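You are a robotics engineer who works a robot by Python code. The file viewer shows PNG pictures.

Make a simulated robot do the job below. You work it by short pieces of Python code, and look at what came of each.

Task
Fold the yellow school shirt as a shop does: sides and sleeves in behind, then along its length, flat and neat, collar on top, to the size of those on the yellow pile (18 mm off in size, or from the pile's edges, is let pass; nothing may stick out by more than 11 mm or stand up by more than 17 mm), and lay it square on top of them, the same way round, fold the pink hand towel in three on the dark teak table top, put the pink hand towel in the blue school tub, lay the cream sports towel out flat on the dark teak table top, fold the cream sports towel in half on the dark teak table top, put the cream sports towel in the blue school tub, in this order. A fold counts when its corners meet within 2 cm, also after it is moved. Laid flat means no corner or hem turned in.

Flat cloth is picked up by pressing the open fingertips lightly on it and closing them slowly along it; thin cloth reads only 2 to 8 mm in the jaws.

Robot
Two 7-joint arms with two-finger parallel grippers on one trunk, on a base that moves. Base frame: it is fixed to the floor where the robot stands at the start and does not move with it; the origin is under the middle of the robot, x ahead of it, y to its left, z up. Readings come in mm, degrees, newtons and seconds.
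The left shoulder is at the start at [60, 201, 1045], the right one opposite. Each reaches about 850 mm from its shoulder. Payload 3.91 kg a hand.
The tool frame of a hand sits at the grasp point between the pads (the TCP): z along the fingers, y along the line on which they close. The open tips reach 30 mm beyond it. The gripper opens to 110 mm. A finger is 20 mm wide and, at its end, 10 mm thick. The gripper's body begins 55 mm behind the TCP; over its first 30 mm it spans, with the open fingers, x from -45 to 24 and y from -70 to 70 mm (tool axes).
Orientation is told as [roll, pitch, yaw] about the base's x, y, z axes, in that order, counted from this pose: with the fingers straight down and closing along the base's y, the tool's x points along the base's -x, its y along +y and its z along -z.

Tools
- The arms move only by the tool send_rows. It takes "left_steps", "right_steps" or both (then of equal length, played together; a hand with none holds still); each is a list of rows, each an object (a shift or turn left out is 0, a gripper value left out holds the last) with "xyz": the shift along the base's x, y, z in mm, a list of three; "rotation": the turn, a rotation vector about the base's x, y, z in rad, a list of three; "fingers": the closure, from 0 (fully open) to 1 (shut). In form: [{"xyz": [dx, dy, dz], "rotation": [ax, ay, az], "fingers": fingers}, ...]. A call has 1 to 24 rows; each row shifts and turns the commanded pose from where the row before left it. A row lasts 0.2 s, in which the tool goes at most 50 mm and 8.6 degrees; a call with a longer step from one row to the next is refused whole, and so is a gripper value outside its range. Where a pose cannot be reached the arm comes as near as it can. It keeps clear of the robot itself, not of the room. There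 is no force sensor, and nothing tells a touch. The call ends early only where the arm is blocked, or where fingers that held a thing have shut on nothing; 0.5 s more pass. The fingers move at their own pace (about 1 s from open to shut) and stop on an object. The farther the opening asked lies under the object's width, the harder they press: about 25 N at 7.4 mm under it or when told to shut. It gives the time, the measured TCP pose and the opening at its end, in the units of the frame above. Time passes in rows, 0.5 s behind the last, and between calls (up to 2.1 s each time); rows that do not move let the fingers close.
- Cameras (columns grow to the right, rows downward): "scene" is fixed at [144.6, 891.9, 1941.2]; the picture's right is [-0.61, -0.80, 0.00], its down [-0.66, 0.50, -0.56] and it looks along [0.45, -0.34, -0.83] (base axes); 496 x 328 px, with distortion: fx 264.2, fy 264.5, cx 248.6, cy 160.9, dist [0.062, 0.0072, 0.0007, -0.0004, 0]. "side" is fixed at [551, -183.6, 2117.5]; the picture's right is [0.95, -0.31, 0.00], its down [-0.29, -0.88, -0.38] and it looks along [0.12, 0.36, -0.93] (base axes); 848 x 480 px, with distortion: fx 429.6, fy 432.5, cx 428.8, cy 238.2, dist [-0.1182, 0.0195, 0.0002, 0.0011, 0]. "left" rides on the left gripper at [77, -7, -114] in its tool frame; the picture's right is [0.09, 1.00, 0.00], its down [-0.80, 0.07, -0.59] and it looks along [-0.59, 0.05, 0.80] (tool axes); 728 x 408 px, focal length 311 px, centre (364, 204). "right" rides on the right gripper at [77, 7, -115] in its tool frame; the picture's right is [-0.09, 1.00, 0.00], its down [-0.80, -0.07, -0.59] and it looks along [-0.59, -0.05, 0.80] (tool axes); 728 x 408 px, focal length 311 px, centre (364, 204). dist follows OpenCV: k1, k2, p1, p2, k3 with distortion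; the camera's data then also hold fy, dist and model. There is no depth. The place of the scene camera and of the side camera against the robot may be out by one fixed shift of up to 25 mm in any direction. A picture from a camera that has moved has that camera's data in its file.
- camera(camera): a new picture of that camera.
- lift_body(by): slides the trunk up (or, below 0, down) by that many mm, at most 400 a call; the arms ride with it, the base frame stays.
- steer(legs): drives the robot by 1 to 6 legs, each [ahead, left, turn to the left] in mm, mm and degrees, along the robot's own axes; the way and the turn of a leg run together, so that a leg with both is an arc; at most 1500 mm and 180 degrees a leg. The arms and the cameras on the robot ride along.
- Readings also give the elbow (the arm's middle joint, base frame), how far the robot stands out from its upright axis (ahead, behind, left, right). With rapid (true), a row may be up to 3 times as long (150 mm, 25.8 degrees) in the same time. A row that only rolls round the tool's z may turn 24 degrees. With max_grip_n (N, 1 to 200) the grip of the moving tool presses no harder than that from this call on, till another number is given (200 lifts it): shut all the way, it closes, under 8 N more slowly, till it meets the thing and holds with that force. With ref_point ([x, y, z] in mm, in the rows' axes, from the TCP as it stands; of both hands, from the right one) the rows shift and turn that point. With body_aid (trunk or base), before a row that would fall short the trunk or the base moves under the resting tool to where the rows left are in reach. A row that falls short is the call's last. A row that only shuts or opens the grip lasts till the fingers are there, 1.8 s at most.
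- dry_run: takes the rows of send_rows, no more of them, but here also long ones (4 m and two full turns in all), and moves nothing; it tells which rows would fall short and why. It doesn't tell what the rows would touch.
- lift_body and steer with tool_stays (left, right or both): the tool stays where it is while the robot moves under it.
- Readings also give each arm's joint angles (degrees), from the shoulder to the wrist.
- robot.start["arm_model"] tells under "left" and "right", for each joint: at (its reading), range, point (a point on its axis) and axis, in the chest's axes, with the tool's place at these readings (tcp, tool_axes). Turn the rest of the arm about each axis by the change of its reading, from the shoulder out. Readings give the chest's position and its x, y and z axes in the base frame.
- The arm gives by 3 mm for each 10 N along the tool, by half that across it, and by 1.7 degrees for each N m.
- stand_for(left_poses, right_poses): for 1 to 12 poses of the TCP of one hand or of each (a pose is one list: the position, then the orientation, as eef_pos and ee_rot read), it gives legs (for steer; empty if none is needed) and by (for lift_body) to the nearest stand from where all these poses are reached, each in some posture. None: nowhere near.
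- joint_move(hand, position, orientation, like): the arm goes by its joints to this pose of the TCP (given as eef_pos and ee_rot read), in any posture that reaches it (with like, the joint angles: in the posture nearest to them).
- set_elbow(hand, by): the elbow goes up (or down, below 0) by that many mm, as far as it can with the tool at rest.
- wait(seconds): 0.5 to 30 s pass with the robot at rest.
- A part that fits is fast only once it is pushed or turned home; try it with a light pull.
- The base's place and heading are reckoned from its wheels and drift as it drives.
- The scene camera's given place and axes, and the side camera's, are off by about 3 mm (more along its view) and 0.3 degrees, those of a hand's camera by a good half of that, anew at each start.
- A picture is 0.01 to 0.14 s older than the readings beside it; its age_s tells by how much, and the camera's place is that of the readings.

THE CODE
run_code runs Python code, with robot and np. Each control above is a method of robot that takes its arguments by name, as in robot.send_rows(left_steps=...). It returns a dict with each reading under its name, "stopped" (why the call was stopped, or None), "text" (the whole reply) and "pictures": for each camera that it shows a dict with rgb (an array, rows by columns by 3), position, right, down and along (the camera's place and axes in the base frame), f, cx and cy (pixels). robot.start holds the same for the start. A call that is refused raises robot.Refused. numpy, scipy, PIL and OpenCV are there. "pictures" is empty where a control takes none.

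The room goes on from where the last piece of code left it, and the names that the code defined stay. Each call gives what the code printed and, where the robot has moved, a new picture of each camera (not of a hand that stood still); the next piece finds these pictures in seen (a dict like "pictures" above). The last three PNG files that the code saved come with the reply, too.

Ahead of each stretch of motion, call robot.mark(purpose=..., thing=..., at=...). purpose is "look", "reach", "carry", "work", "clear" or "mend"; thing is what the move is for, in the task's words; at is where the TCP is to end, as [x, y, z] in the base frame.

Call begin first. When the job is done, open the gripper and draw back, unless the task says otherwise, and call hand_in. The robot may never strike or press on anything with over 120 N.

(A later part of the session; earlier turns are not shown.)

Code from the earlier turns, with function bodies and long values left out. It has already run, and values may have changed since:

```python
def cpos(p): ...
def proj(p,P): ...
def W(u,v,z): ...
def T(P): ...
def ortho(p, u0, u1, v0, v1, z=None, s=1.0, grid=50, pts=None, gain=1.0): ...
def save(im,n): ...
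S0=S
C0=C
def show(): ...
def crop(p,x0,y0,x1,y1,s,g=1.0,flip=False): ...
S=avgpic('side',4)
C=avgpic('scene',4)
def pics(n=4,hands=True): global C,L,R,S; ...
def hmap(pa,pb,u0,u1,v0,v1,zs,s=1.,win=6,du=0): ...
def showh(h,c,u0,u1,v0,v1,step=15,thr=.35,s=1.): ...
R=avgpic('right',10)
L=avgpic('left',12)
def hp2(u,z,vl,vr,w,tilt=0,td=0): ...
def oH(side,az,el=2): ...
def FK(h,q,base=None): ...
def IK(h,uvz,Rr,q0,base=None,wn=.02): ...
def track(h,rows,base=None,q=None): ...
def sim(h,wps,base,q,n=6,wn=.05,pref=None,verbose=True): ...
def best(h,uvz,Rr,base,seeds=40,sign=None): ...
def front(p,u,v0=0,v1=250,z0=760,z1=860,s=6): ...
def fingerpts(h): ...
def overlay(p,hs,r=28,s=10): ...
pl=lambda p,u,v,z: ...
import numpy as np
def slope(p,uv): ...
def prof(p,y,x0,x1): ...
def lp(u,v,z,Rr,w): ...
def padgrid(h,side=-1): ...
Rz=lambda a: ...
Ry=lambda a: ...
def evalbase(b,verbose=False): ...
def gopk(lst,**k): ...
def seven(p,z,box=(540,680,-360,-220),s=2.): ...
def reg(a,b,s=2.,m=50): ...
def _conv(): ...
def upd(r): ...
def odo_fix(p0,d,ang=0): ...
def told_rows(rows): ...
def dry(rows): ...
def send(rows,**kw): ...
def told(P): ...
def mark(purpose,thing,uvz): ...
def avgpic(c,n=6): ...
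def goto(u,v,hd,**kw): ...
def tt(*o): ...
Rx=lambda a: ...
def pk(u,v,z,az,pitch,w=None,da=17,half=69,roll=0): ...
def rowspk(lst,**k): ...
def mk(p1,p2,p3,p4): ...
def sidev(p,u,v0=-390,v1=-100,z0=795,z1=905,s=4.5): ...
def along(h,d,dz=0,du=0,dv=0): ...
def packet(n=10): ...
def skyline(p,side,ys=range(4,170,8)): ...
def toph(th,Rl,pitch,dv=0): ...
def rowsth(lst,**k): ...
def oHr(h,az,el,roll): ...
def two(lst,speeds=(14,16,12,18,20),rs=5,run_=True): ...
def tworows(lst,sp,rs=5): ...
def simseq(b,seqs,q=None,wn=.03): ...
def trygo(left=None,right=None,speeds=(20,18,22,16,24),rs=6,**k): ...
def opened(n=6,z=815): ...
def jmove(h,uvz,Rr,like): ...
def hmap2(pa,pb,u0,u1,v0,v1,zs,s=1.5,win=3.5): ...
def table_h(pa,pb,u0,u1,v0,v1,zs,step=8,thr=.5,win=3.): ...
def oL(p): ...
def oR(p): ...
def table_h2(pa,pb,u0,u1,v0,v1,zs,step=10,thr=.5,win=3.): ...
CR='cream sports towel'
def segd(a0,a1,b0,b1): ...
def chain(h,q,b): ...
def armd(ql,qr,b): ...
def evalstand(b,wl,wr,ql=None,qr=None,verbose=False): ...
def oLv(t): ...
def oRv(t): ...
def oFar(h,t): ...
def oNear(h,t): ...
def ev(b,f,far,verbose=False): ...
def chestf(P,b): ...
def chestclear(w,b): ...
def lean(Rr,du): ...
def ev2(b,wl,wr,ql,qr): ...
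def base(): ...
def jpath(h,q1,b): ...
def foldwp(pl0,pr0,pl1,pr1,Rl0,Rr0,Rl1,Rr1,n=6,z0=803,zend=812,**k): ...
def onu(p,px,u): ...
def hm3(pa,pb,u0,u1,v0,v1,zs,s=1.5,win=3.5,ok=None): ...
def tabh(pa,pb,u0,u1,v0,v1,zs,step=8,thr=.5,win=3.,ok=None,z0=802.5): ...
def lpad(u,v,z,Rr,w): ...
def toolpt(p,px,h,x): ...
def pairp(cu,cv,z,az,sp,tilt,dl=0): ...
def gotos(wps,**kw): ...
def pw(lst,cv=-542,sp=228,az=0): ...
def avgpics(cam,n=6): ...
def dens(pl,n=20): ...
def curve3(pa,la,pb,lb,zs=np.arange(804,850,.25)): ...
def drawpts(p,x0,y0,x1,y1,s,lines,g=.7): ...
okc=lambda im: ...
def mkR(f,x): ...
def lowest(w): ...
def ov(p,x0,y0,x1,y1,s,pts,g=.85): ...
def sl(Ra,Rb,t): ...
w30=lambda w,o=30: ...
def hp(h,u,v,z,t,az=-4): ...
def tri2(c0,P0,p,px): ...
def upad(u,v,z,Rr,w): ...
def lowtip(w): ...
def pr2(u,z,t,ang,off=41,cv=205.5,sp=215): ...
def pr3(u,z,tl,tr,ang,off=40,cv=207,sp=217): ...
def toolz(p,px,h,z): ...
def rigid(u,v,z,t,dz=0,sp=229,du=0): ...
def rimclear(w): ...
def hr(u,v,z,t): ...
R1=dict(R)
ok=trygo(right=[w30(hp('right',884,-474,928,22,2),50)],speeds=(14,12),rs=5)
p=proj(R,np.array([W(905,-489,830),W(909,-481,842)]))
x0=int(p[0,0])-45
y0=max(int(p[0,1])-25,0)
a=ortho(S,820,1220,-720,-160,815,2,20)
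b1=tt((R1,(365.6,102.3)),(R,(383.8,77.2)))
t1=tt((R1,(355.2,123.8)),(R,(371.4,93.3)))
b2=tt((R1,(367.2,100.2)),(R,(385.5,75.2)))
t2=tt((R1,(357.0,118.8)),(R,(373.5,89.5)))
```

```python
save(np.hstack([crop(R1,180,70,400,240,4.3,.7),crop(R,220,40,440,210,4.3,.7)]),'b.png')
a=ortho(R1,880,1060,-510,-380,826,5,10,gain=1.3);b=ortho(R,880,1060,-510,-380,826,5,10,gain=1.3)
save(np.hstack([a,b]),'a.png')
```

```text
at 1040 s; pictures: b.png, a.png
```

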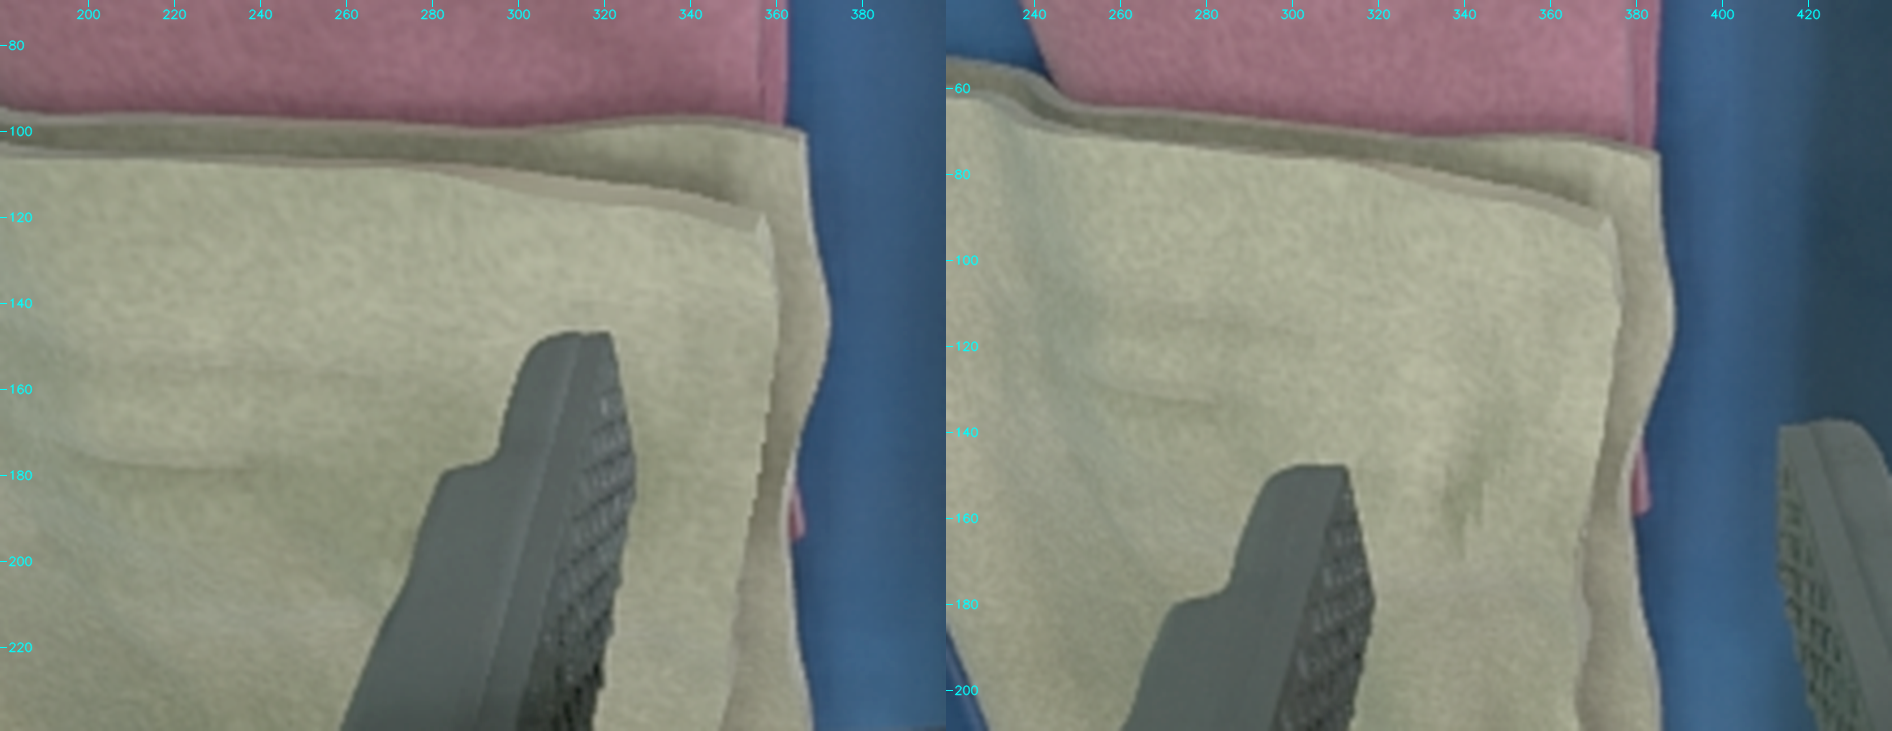

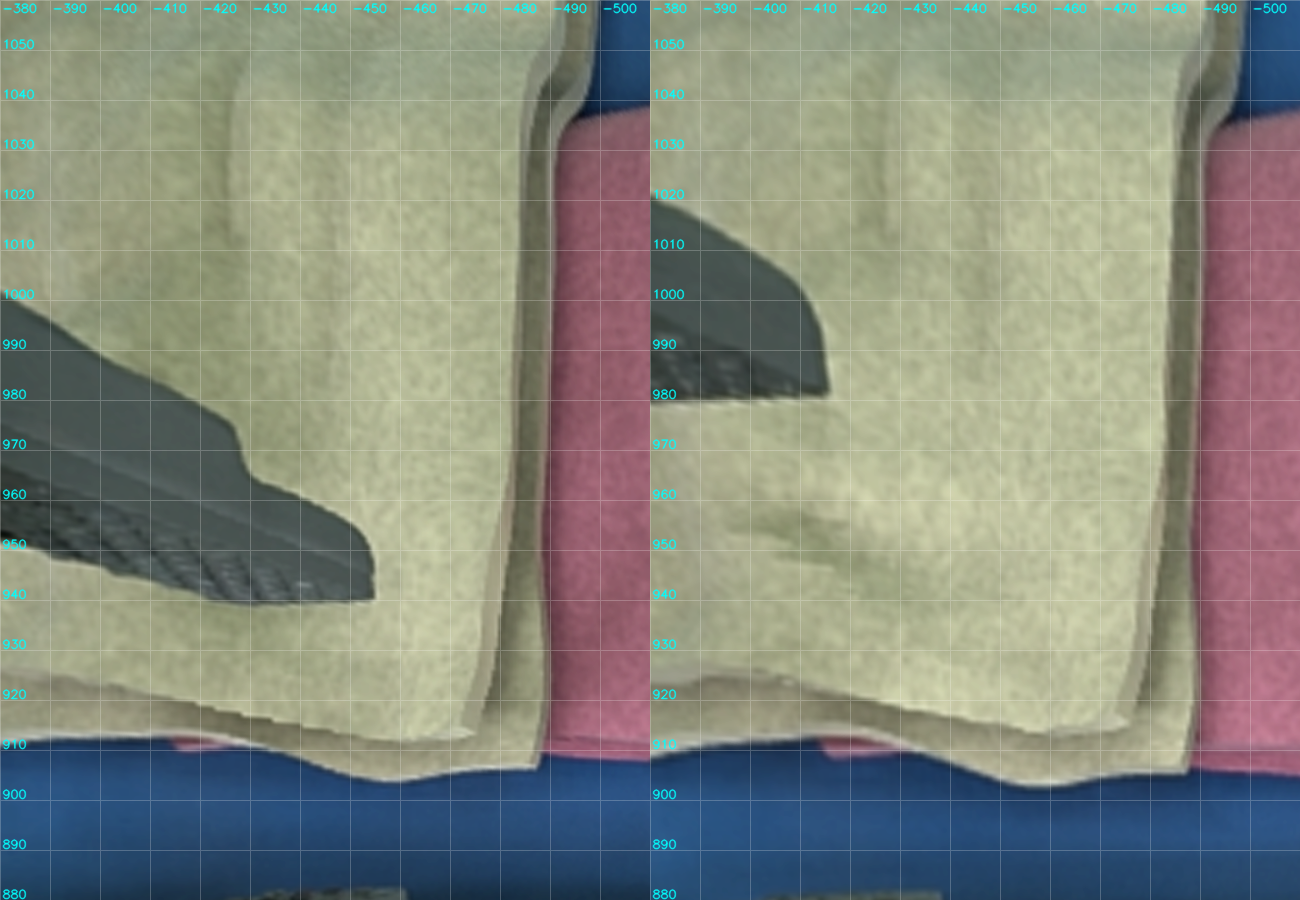

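```python
R2=dict(R)
upd(robot.wait(seconds=15))
pics(4)
save(np.hstack([crop(R2,349,49,409,109,15,.7),crop(R,349,49,409,109,15,.7)]),'b.png')
print(T(cpos(R2)),T(cpos(R)))
```

```text
[ 826.41 -554.32 1059.5 ] [ 826.54 -554.26 1059.7 ]
at 1055 s; pictures: scene, side, b.png
```

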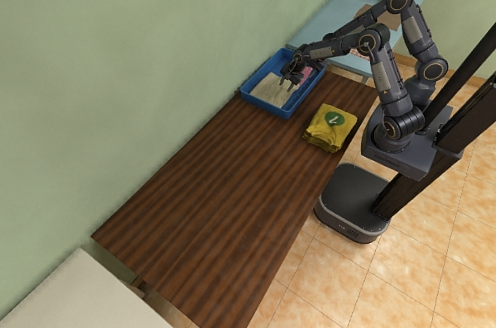

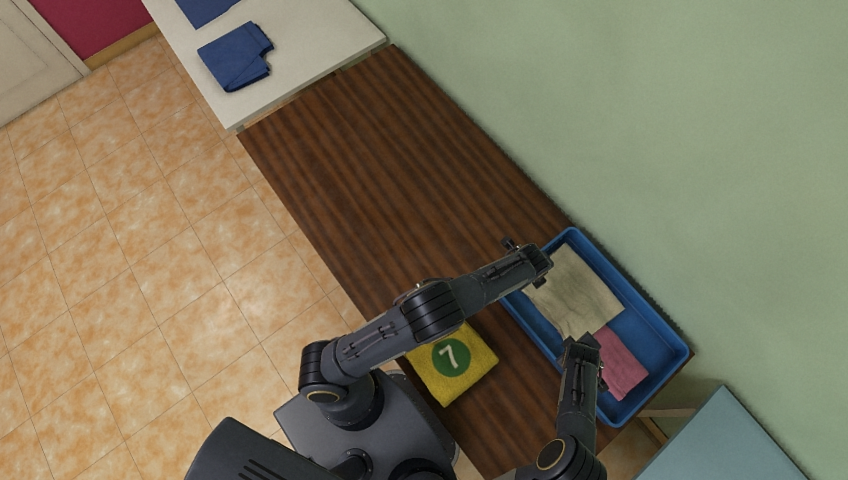

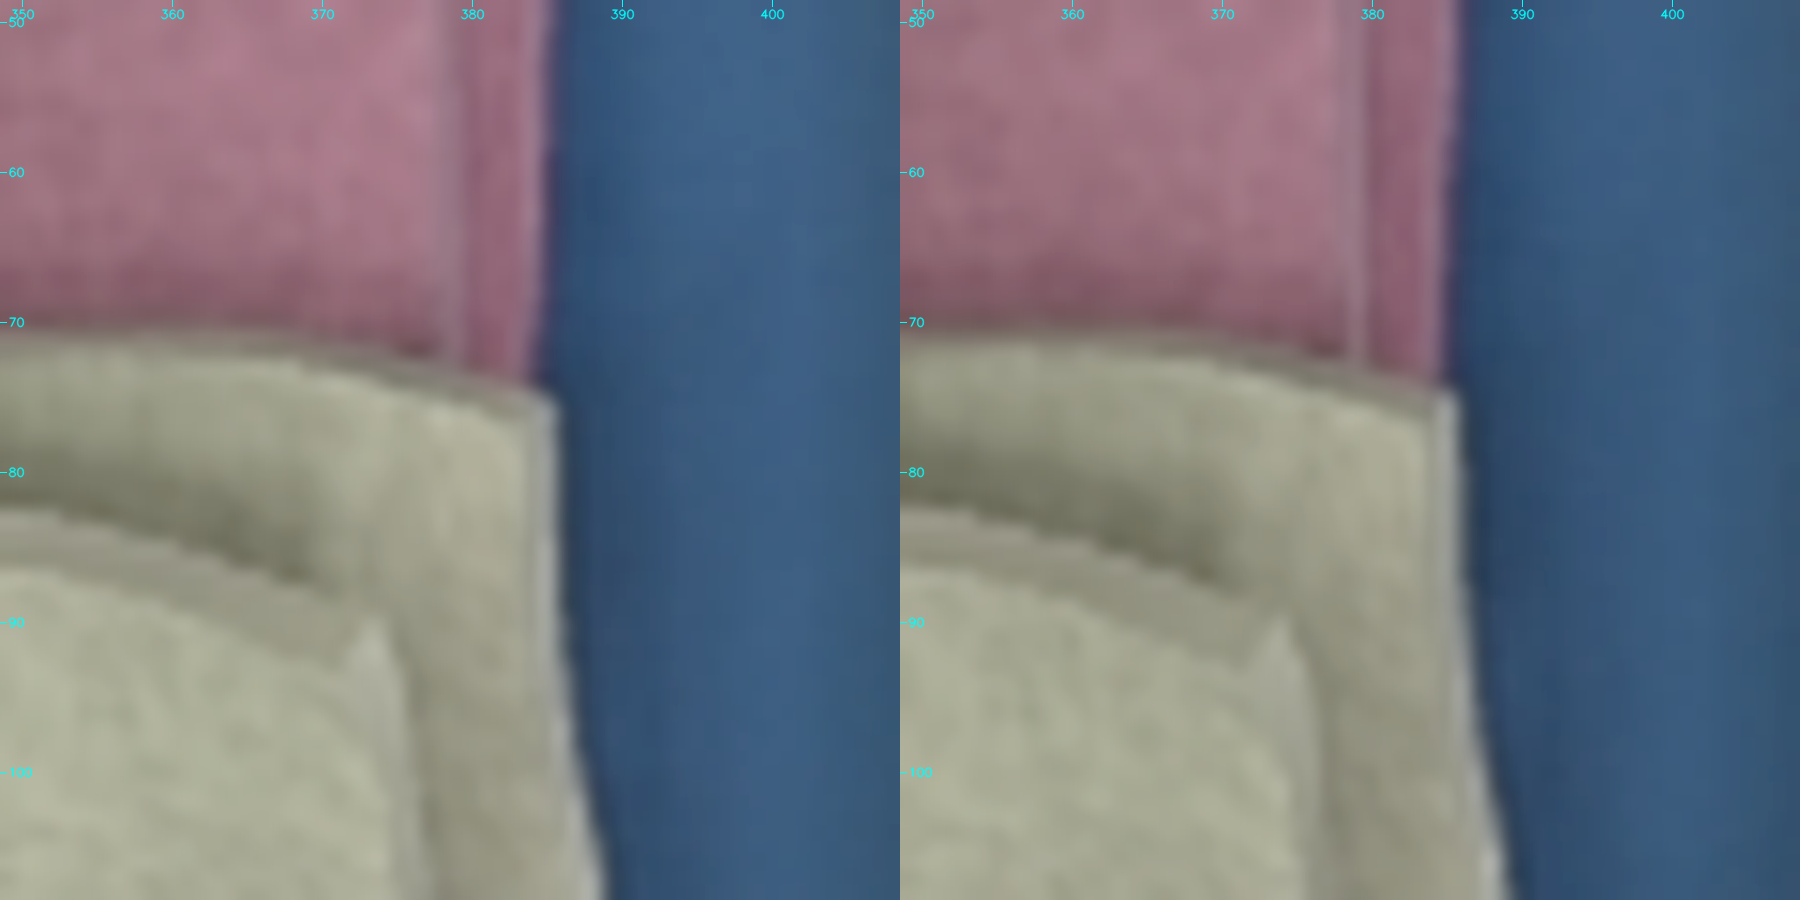

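```python
mark('clear',CR,(868,-258,1108))
ok=trygo(left=[w30(hp('left',876,-258,1080,16,-4),60)],speeds=(22,20),rs=5);print(ok)
show();pics(6)
p=proj(L,np.array([W(907,-485.5,822.6),W(912,-478.3,837.6)]));print(p)
x0=int(p[0,0])-25;y0=max(int(p[0,1])-25,0)
save(crop(L,x0,y0,x0+50,y0+50,18,.7),'b.png')
```

```text
True
left uvz [ 866.8 -257.9 1109. ] fing [ 0.28 -0.01 -0.96] close [ 0.96 -0.06  0.28] w 58.9 q [-41.  46. -40.  75.   7.  54. -86.] elb [ 514. -220. 1412.]
right uvz [ 872.7 -474.5  956.8] fing [ 0.37  0.02 -0.93] close [-0.93 -0.03 -0.37] w 49.1 q [-14.  50.  -7.  87. -36.  28. -56.] elb [ 583. -569. 1360.]
base [ 266. -350.] 19.3 chest z 1136.8 t 1056.2
[[335.81 204.86]
 [340.77 206.37]]
at 1056 s; pictures: scene, left, side, b.png
```

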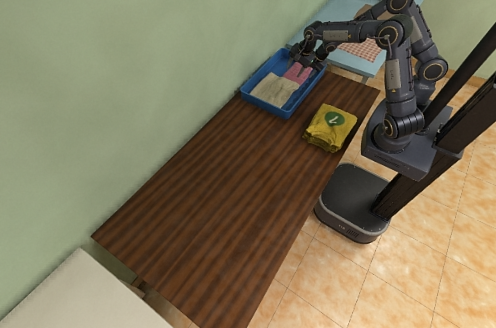

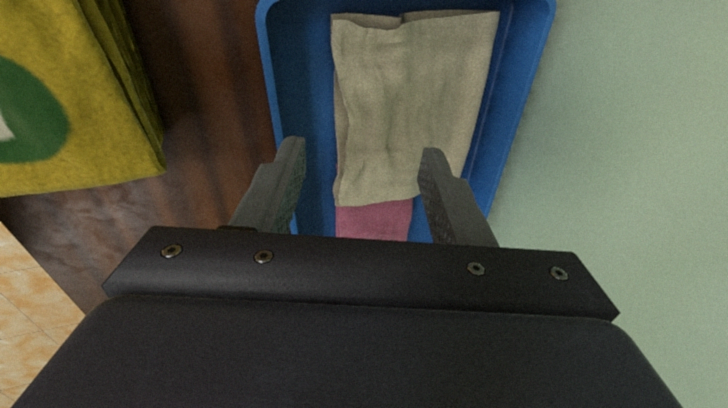

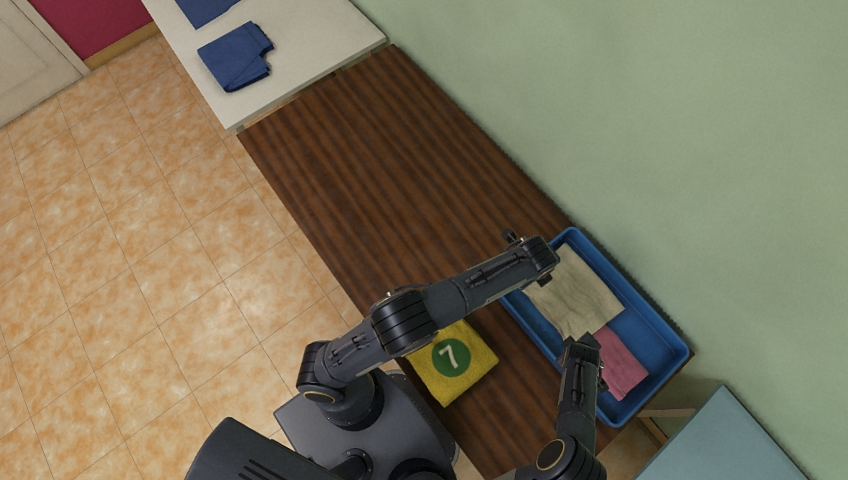

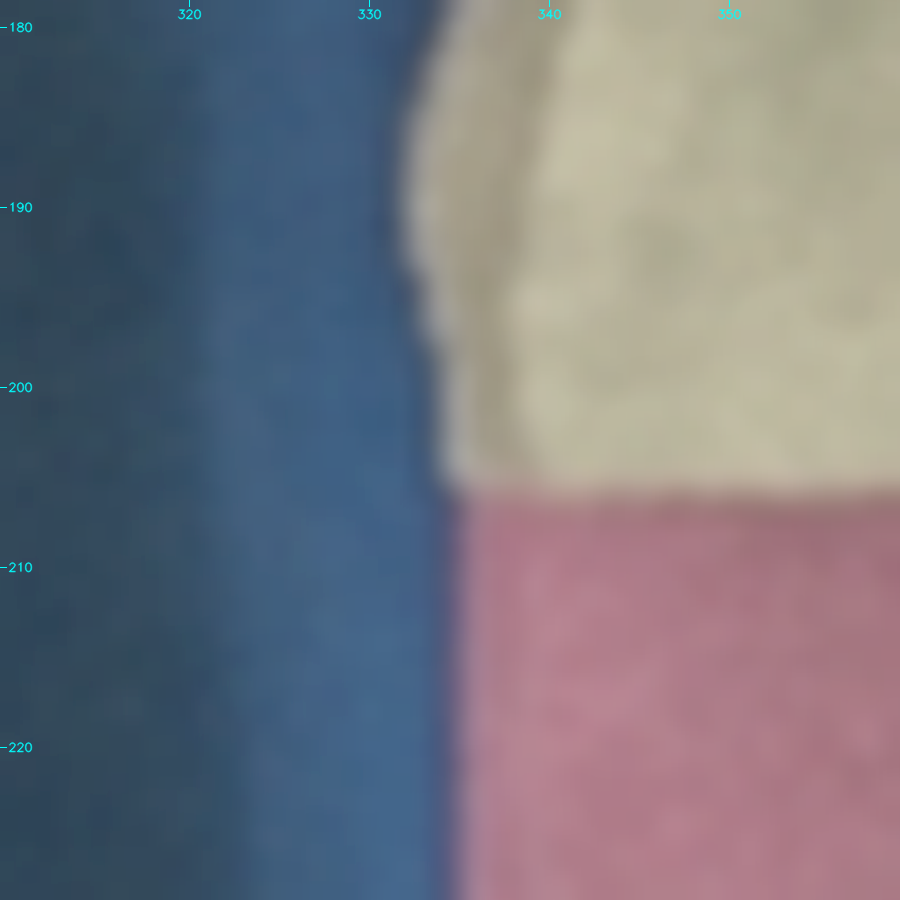

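```python
mark('clear',CR,(866,-520,1108))
ok=trygo(right=[w30(hp('right',876,-520,1080,16,2),60)],speeds=(24,20),rs=5);print(ok)
show();pics(6)
a=ortho(R,860,1160,-720,-200,820,2.4,20,gain=1.2)
save(a,'a.png')
a=ortho(S,460,760,-400,-80,885,2.6,20);b=ortho(C,460,760,-400,-80,885,2.6,20)
save(np.hstack([a,b]),'b.png')
d=np.abs(S['rgb'].astype(int)-S0['rgb'].astype(int)).max(2).astype(np.uint8);e=np.abs(C['rgb'].astype(int)-C0['rgb'].astype(int)).max(2).astype(np.uint8)
im=np.zeros((480,848+496),np.uint8);im[:,:848]=np.clip(d.astype(int)*3,0,255);im[:328,848:]=np.clip(e.astype(int)*3,0,255)
save(im,'c.png')
```

```text
True
left uvz [ 866.8 -258.3 1108.7] fing [ 0.28 -0.01 -0.96] close [ 0.96 -0.06  0.28] w 58.9 q [-41.  46. -40.  75.   7.  54. -86.] elb [ 514. -220. 1412.]
right uvz [ 867.6 -520.6 1110.1] fing [ 0.27  0.01 -0.96] close [-0.96 -0.04 -0.27] w 61.1 q [ -9.  36.   3.  77. -27.  57. -72.] elb [ 527. -618. 1404.]
base [ 266. -350.] 19.3 chest z 1136.8 t 1058.3
at 1058 s; pictures: scene, right, side, a.png, b.png, c.png
```

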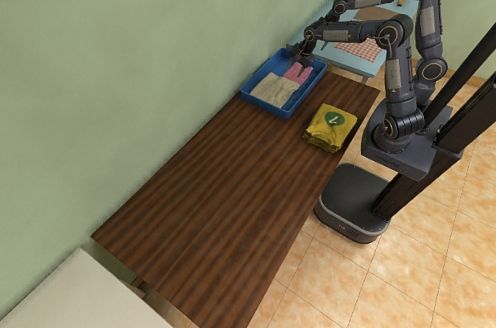

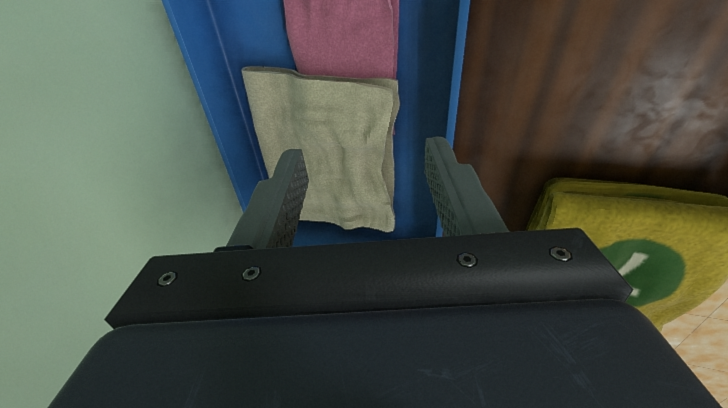

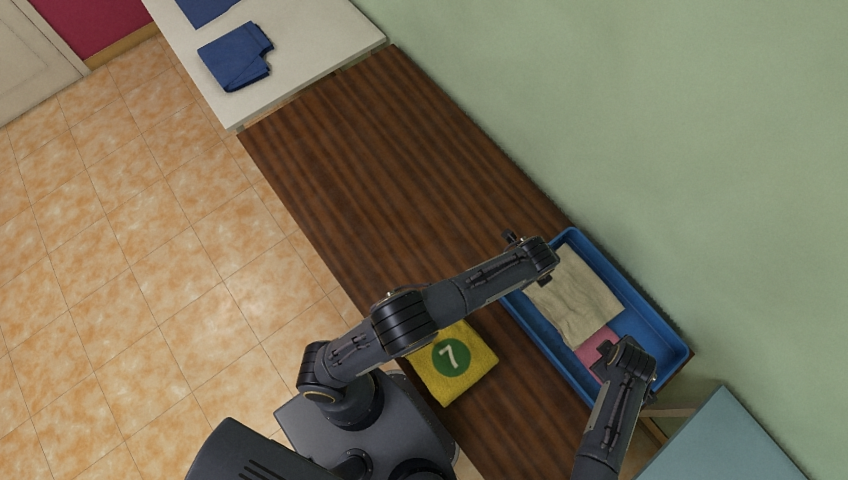

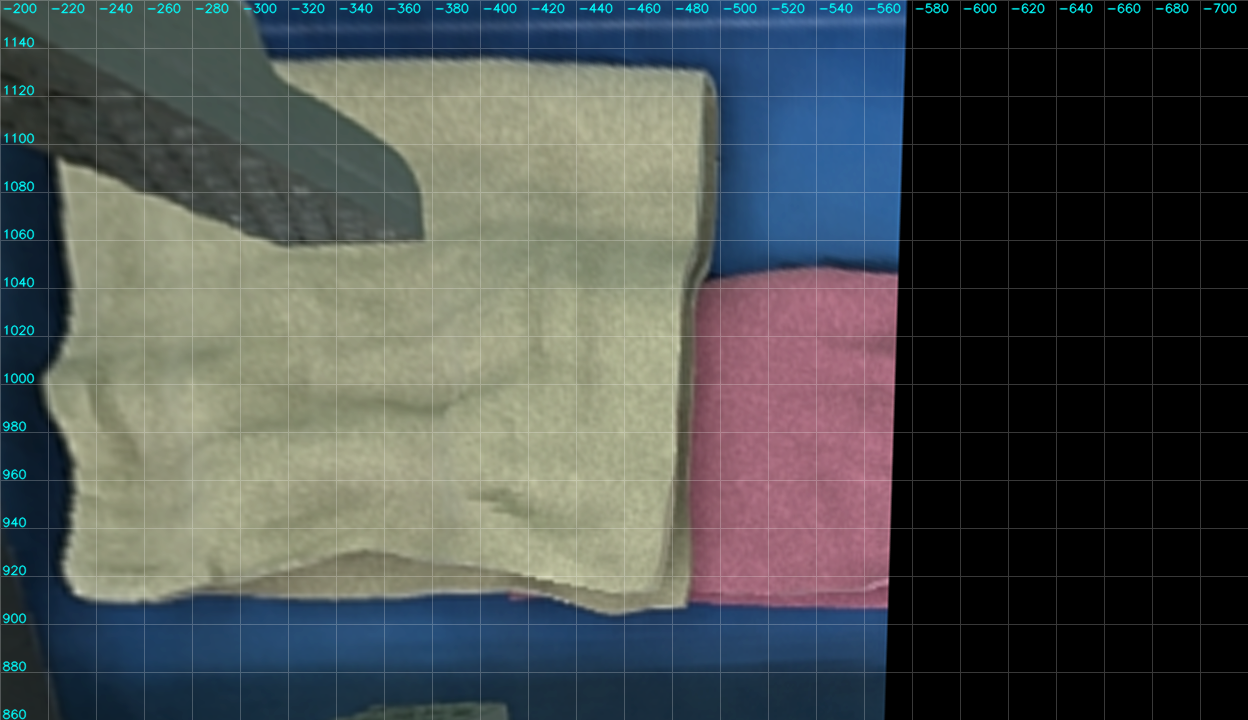

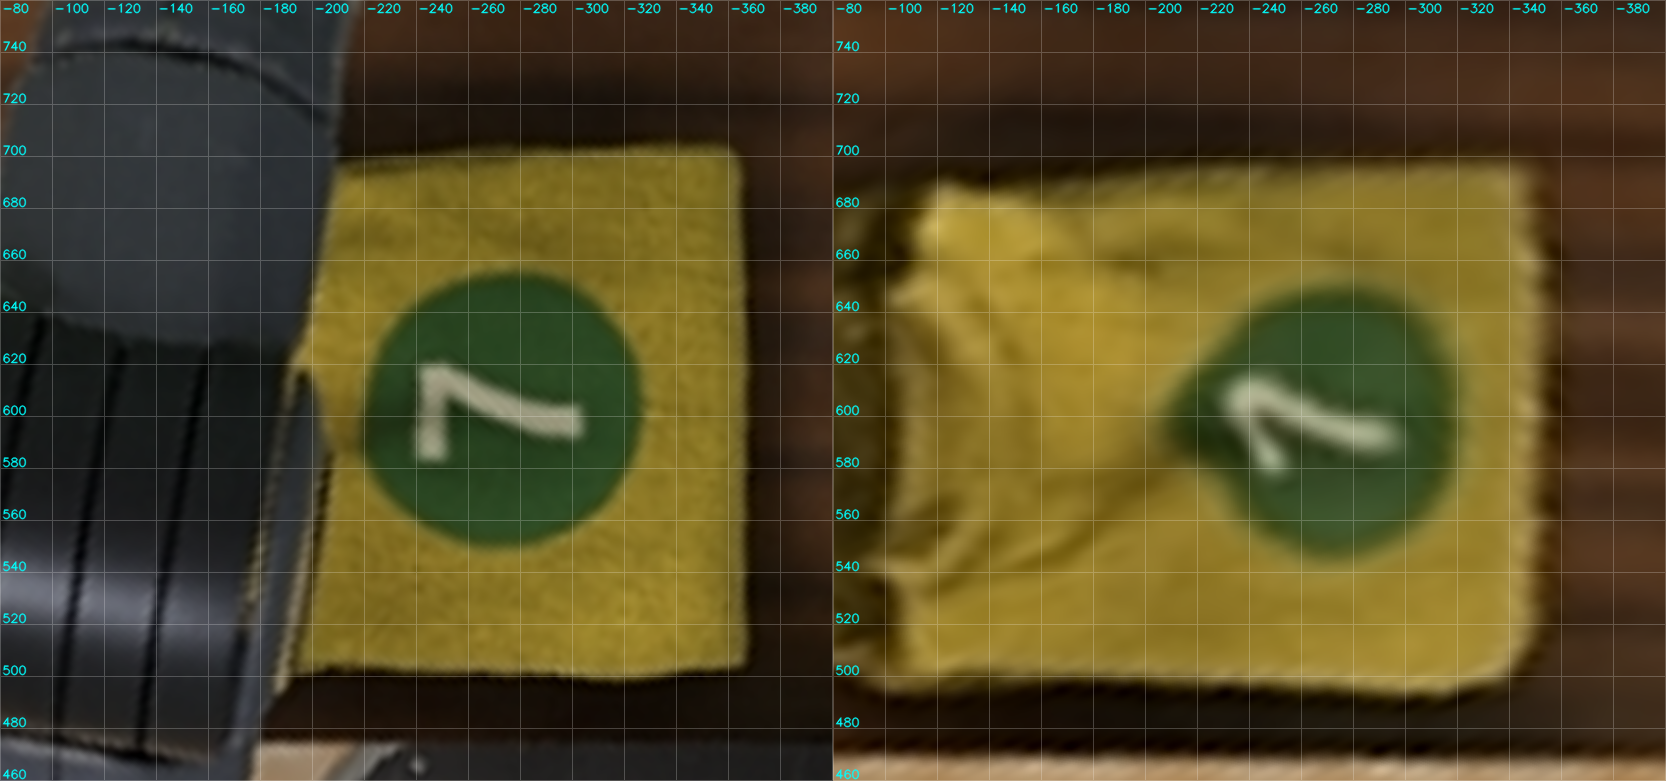

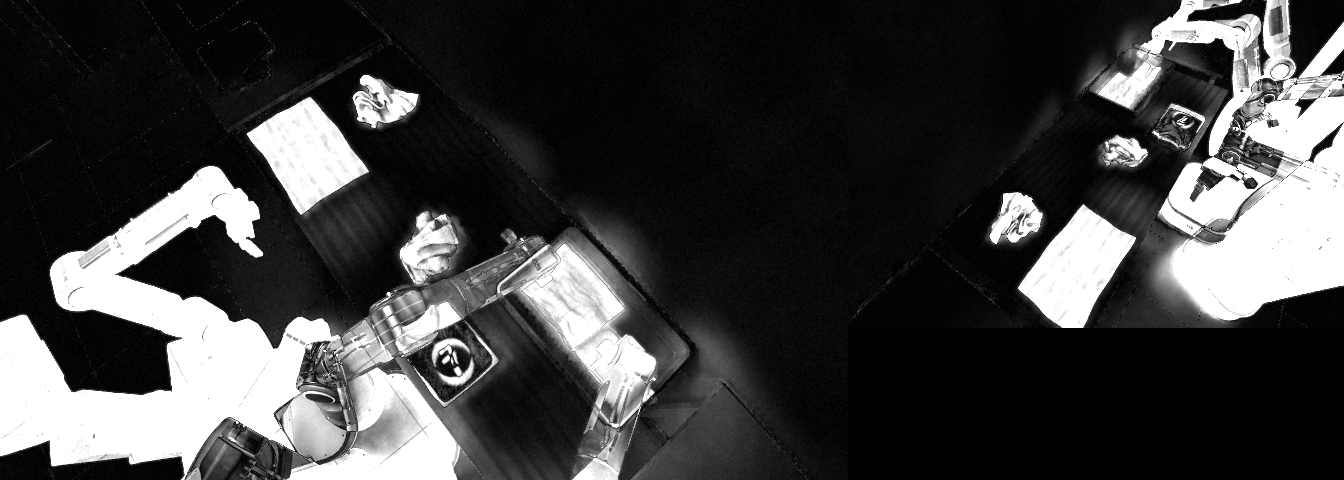

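Request:
hand_in()

```text
Handed in.
```

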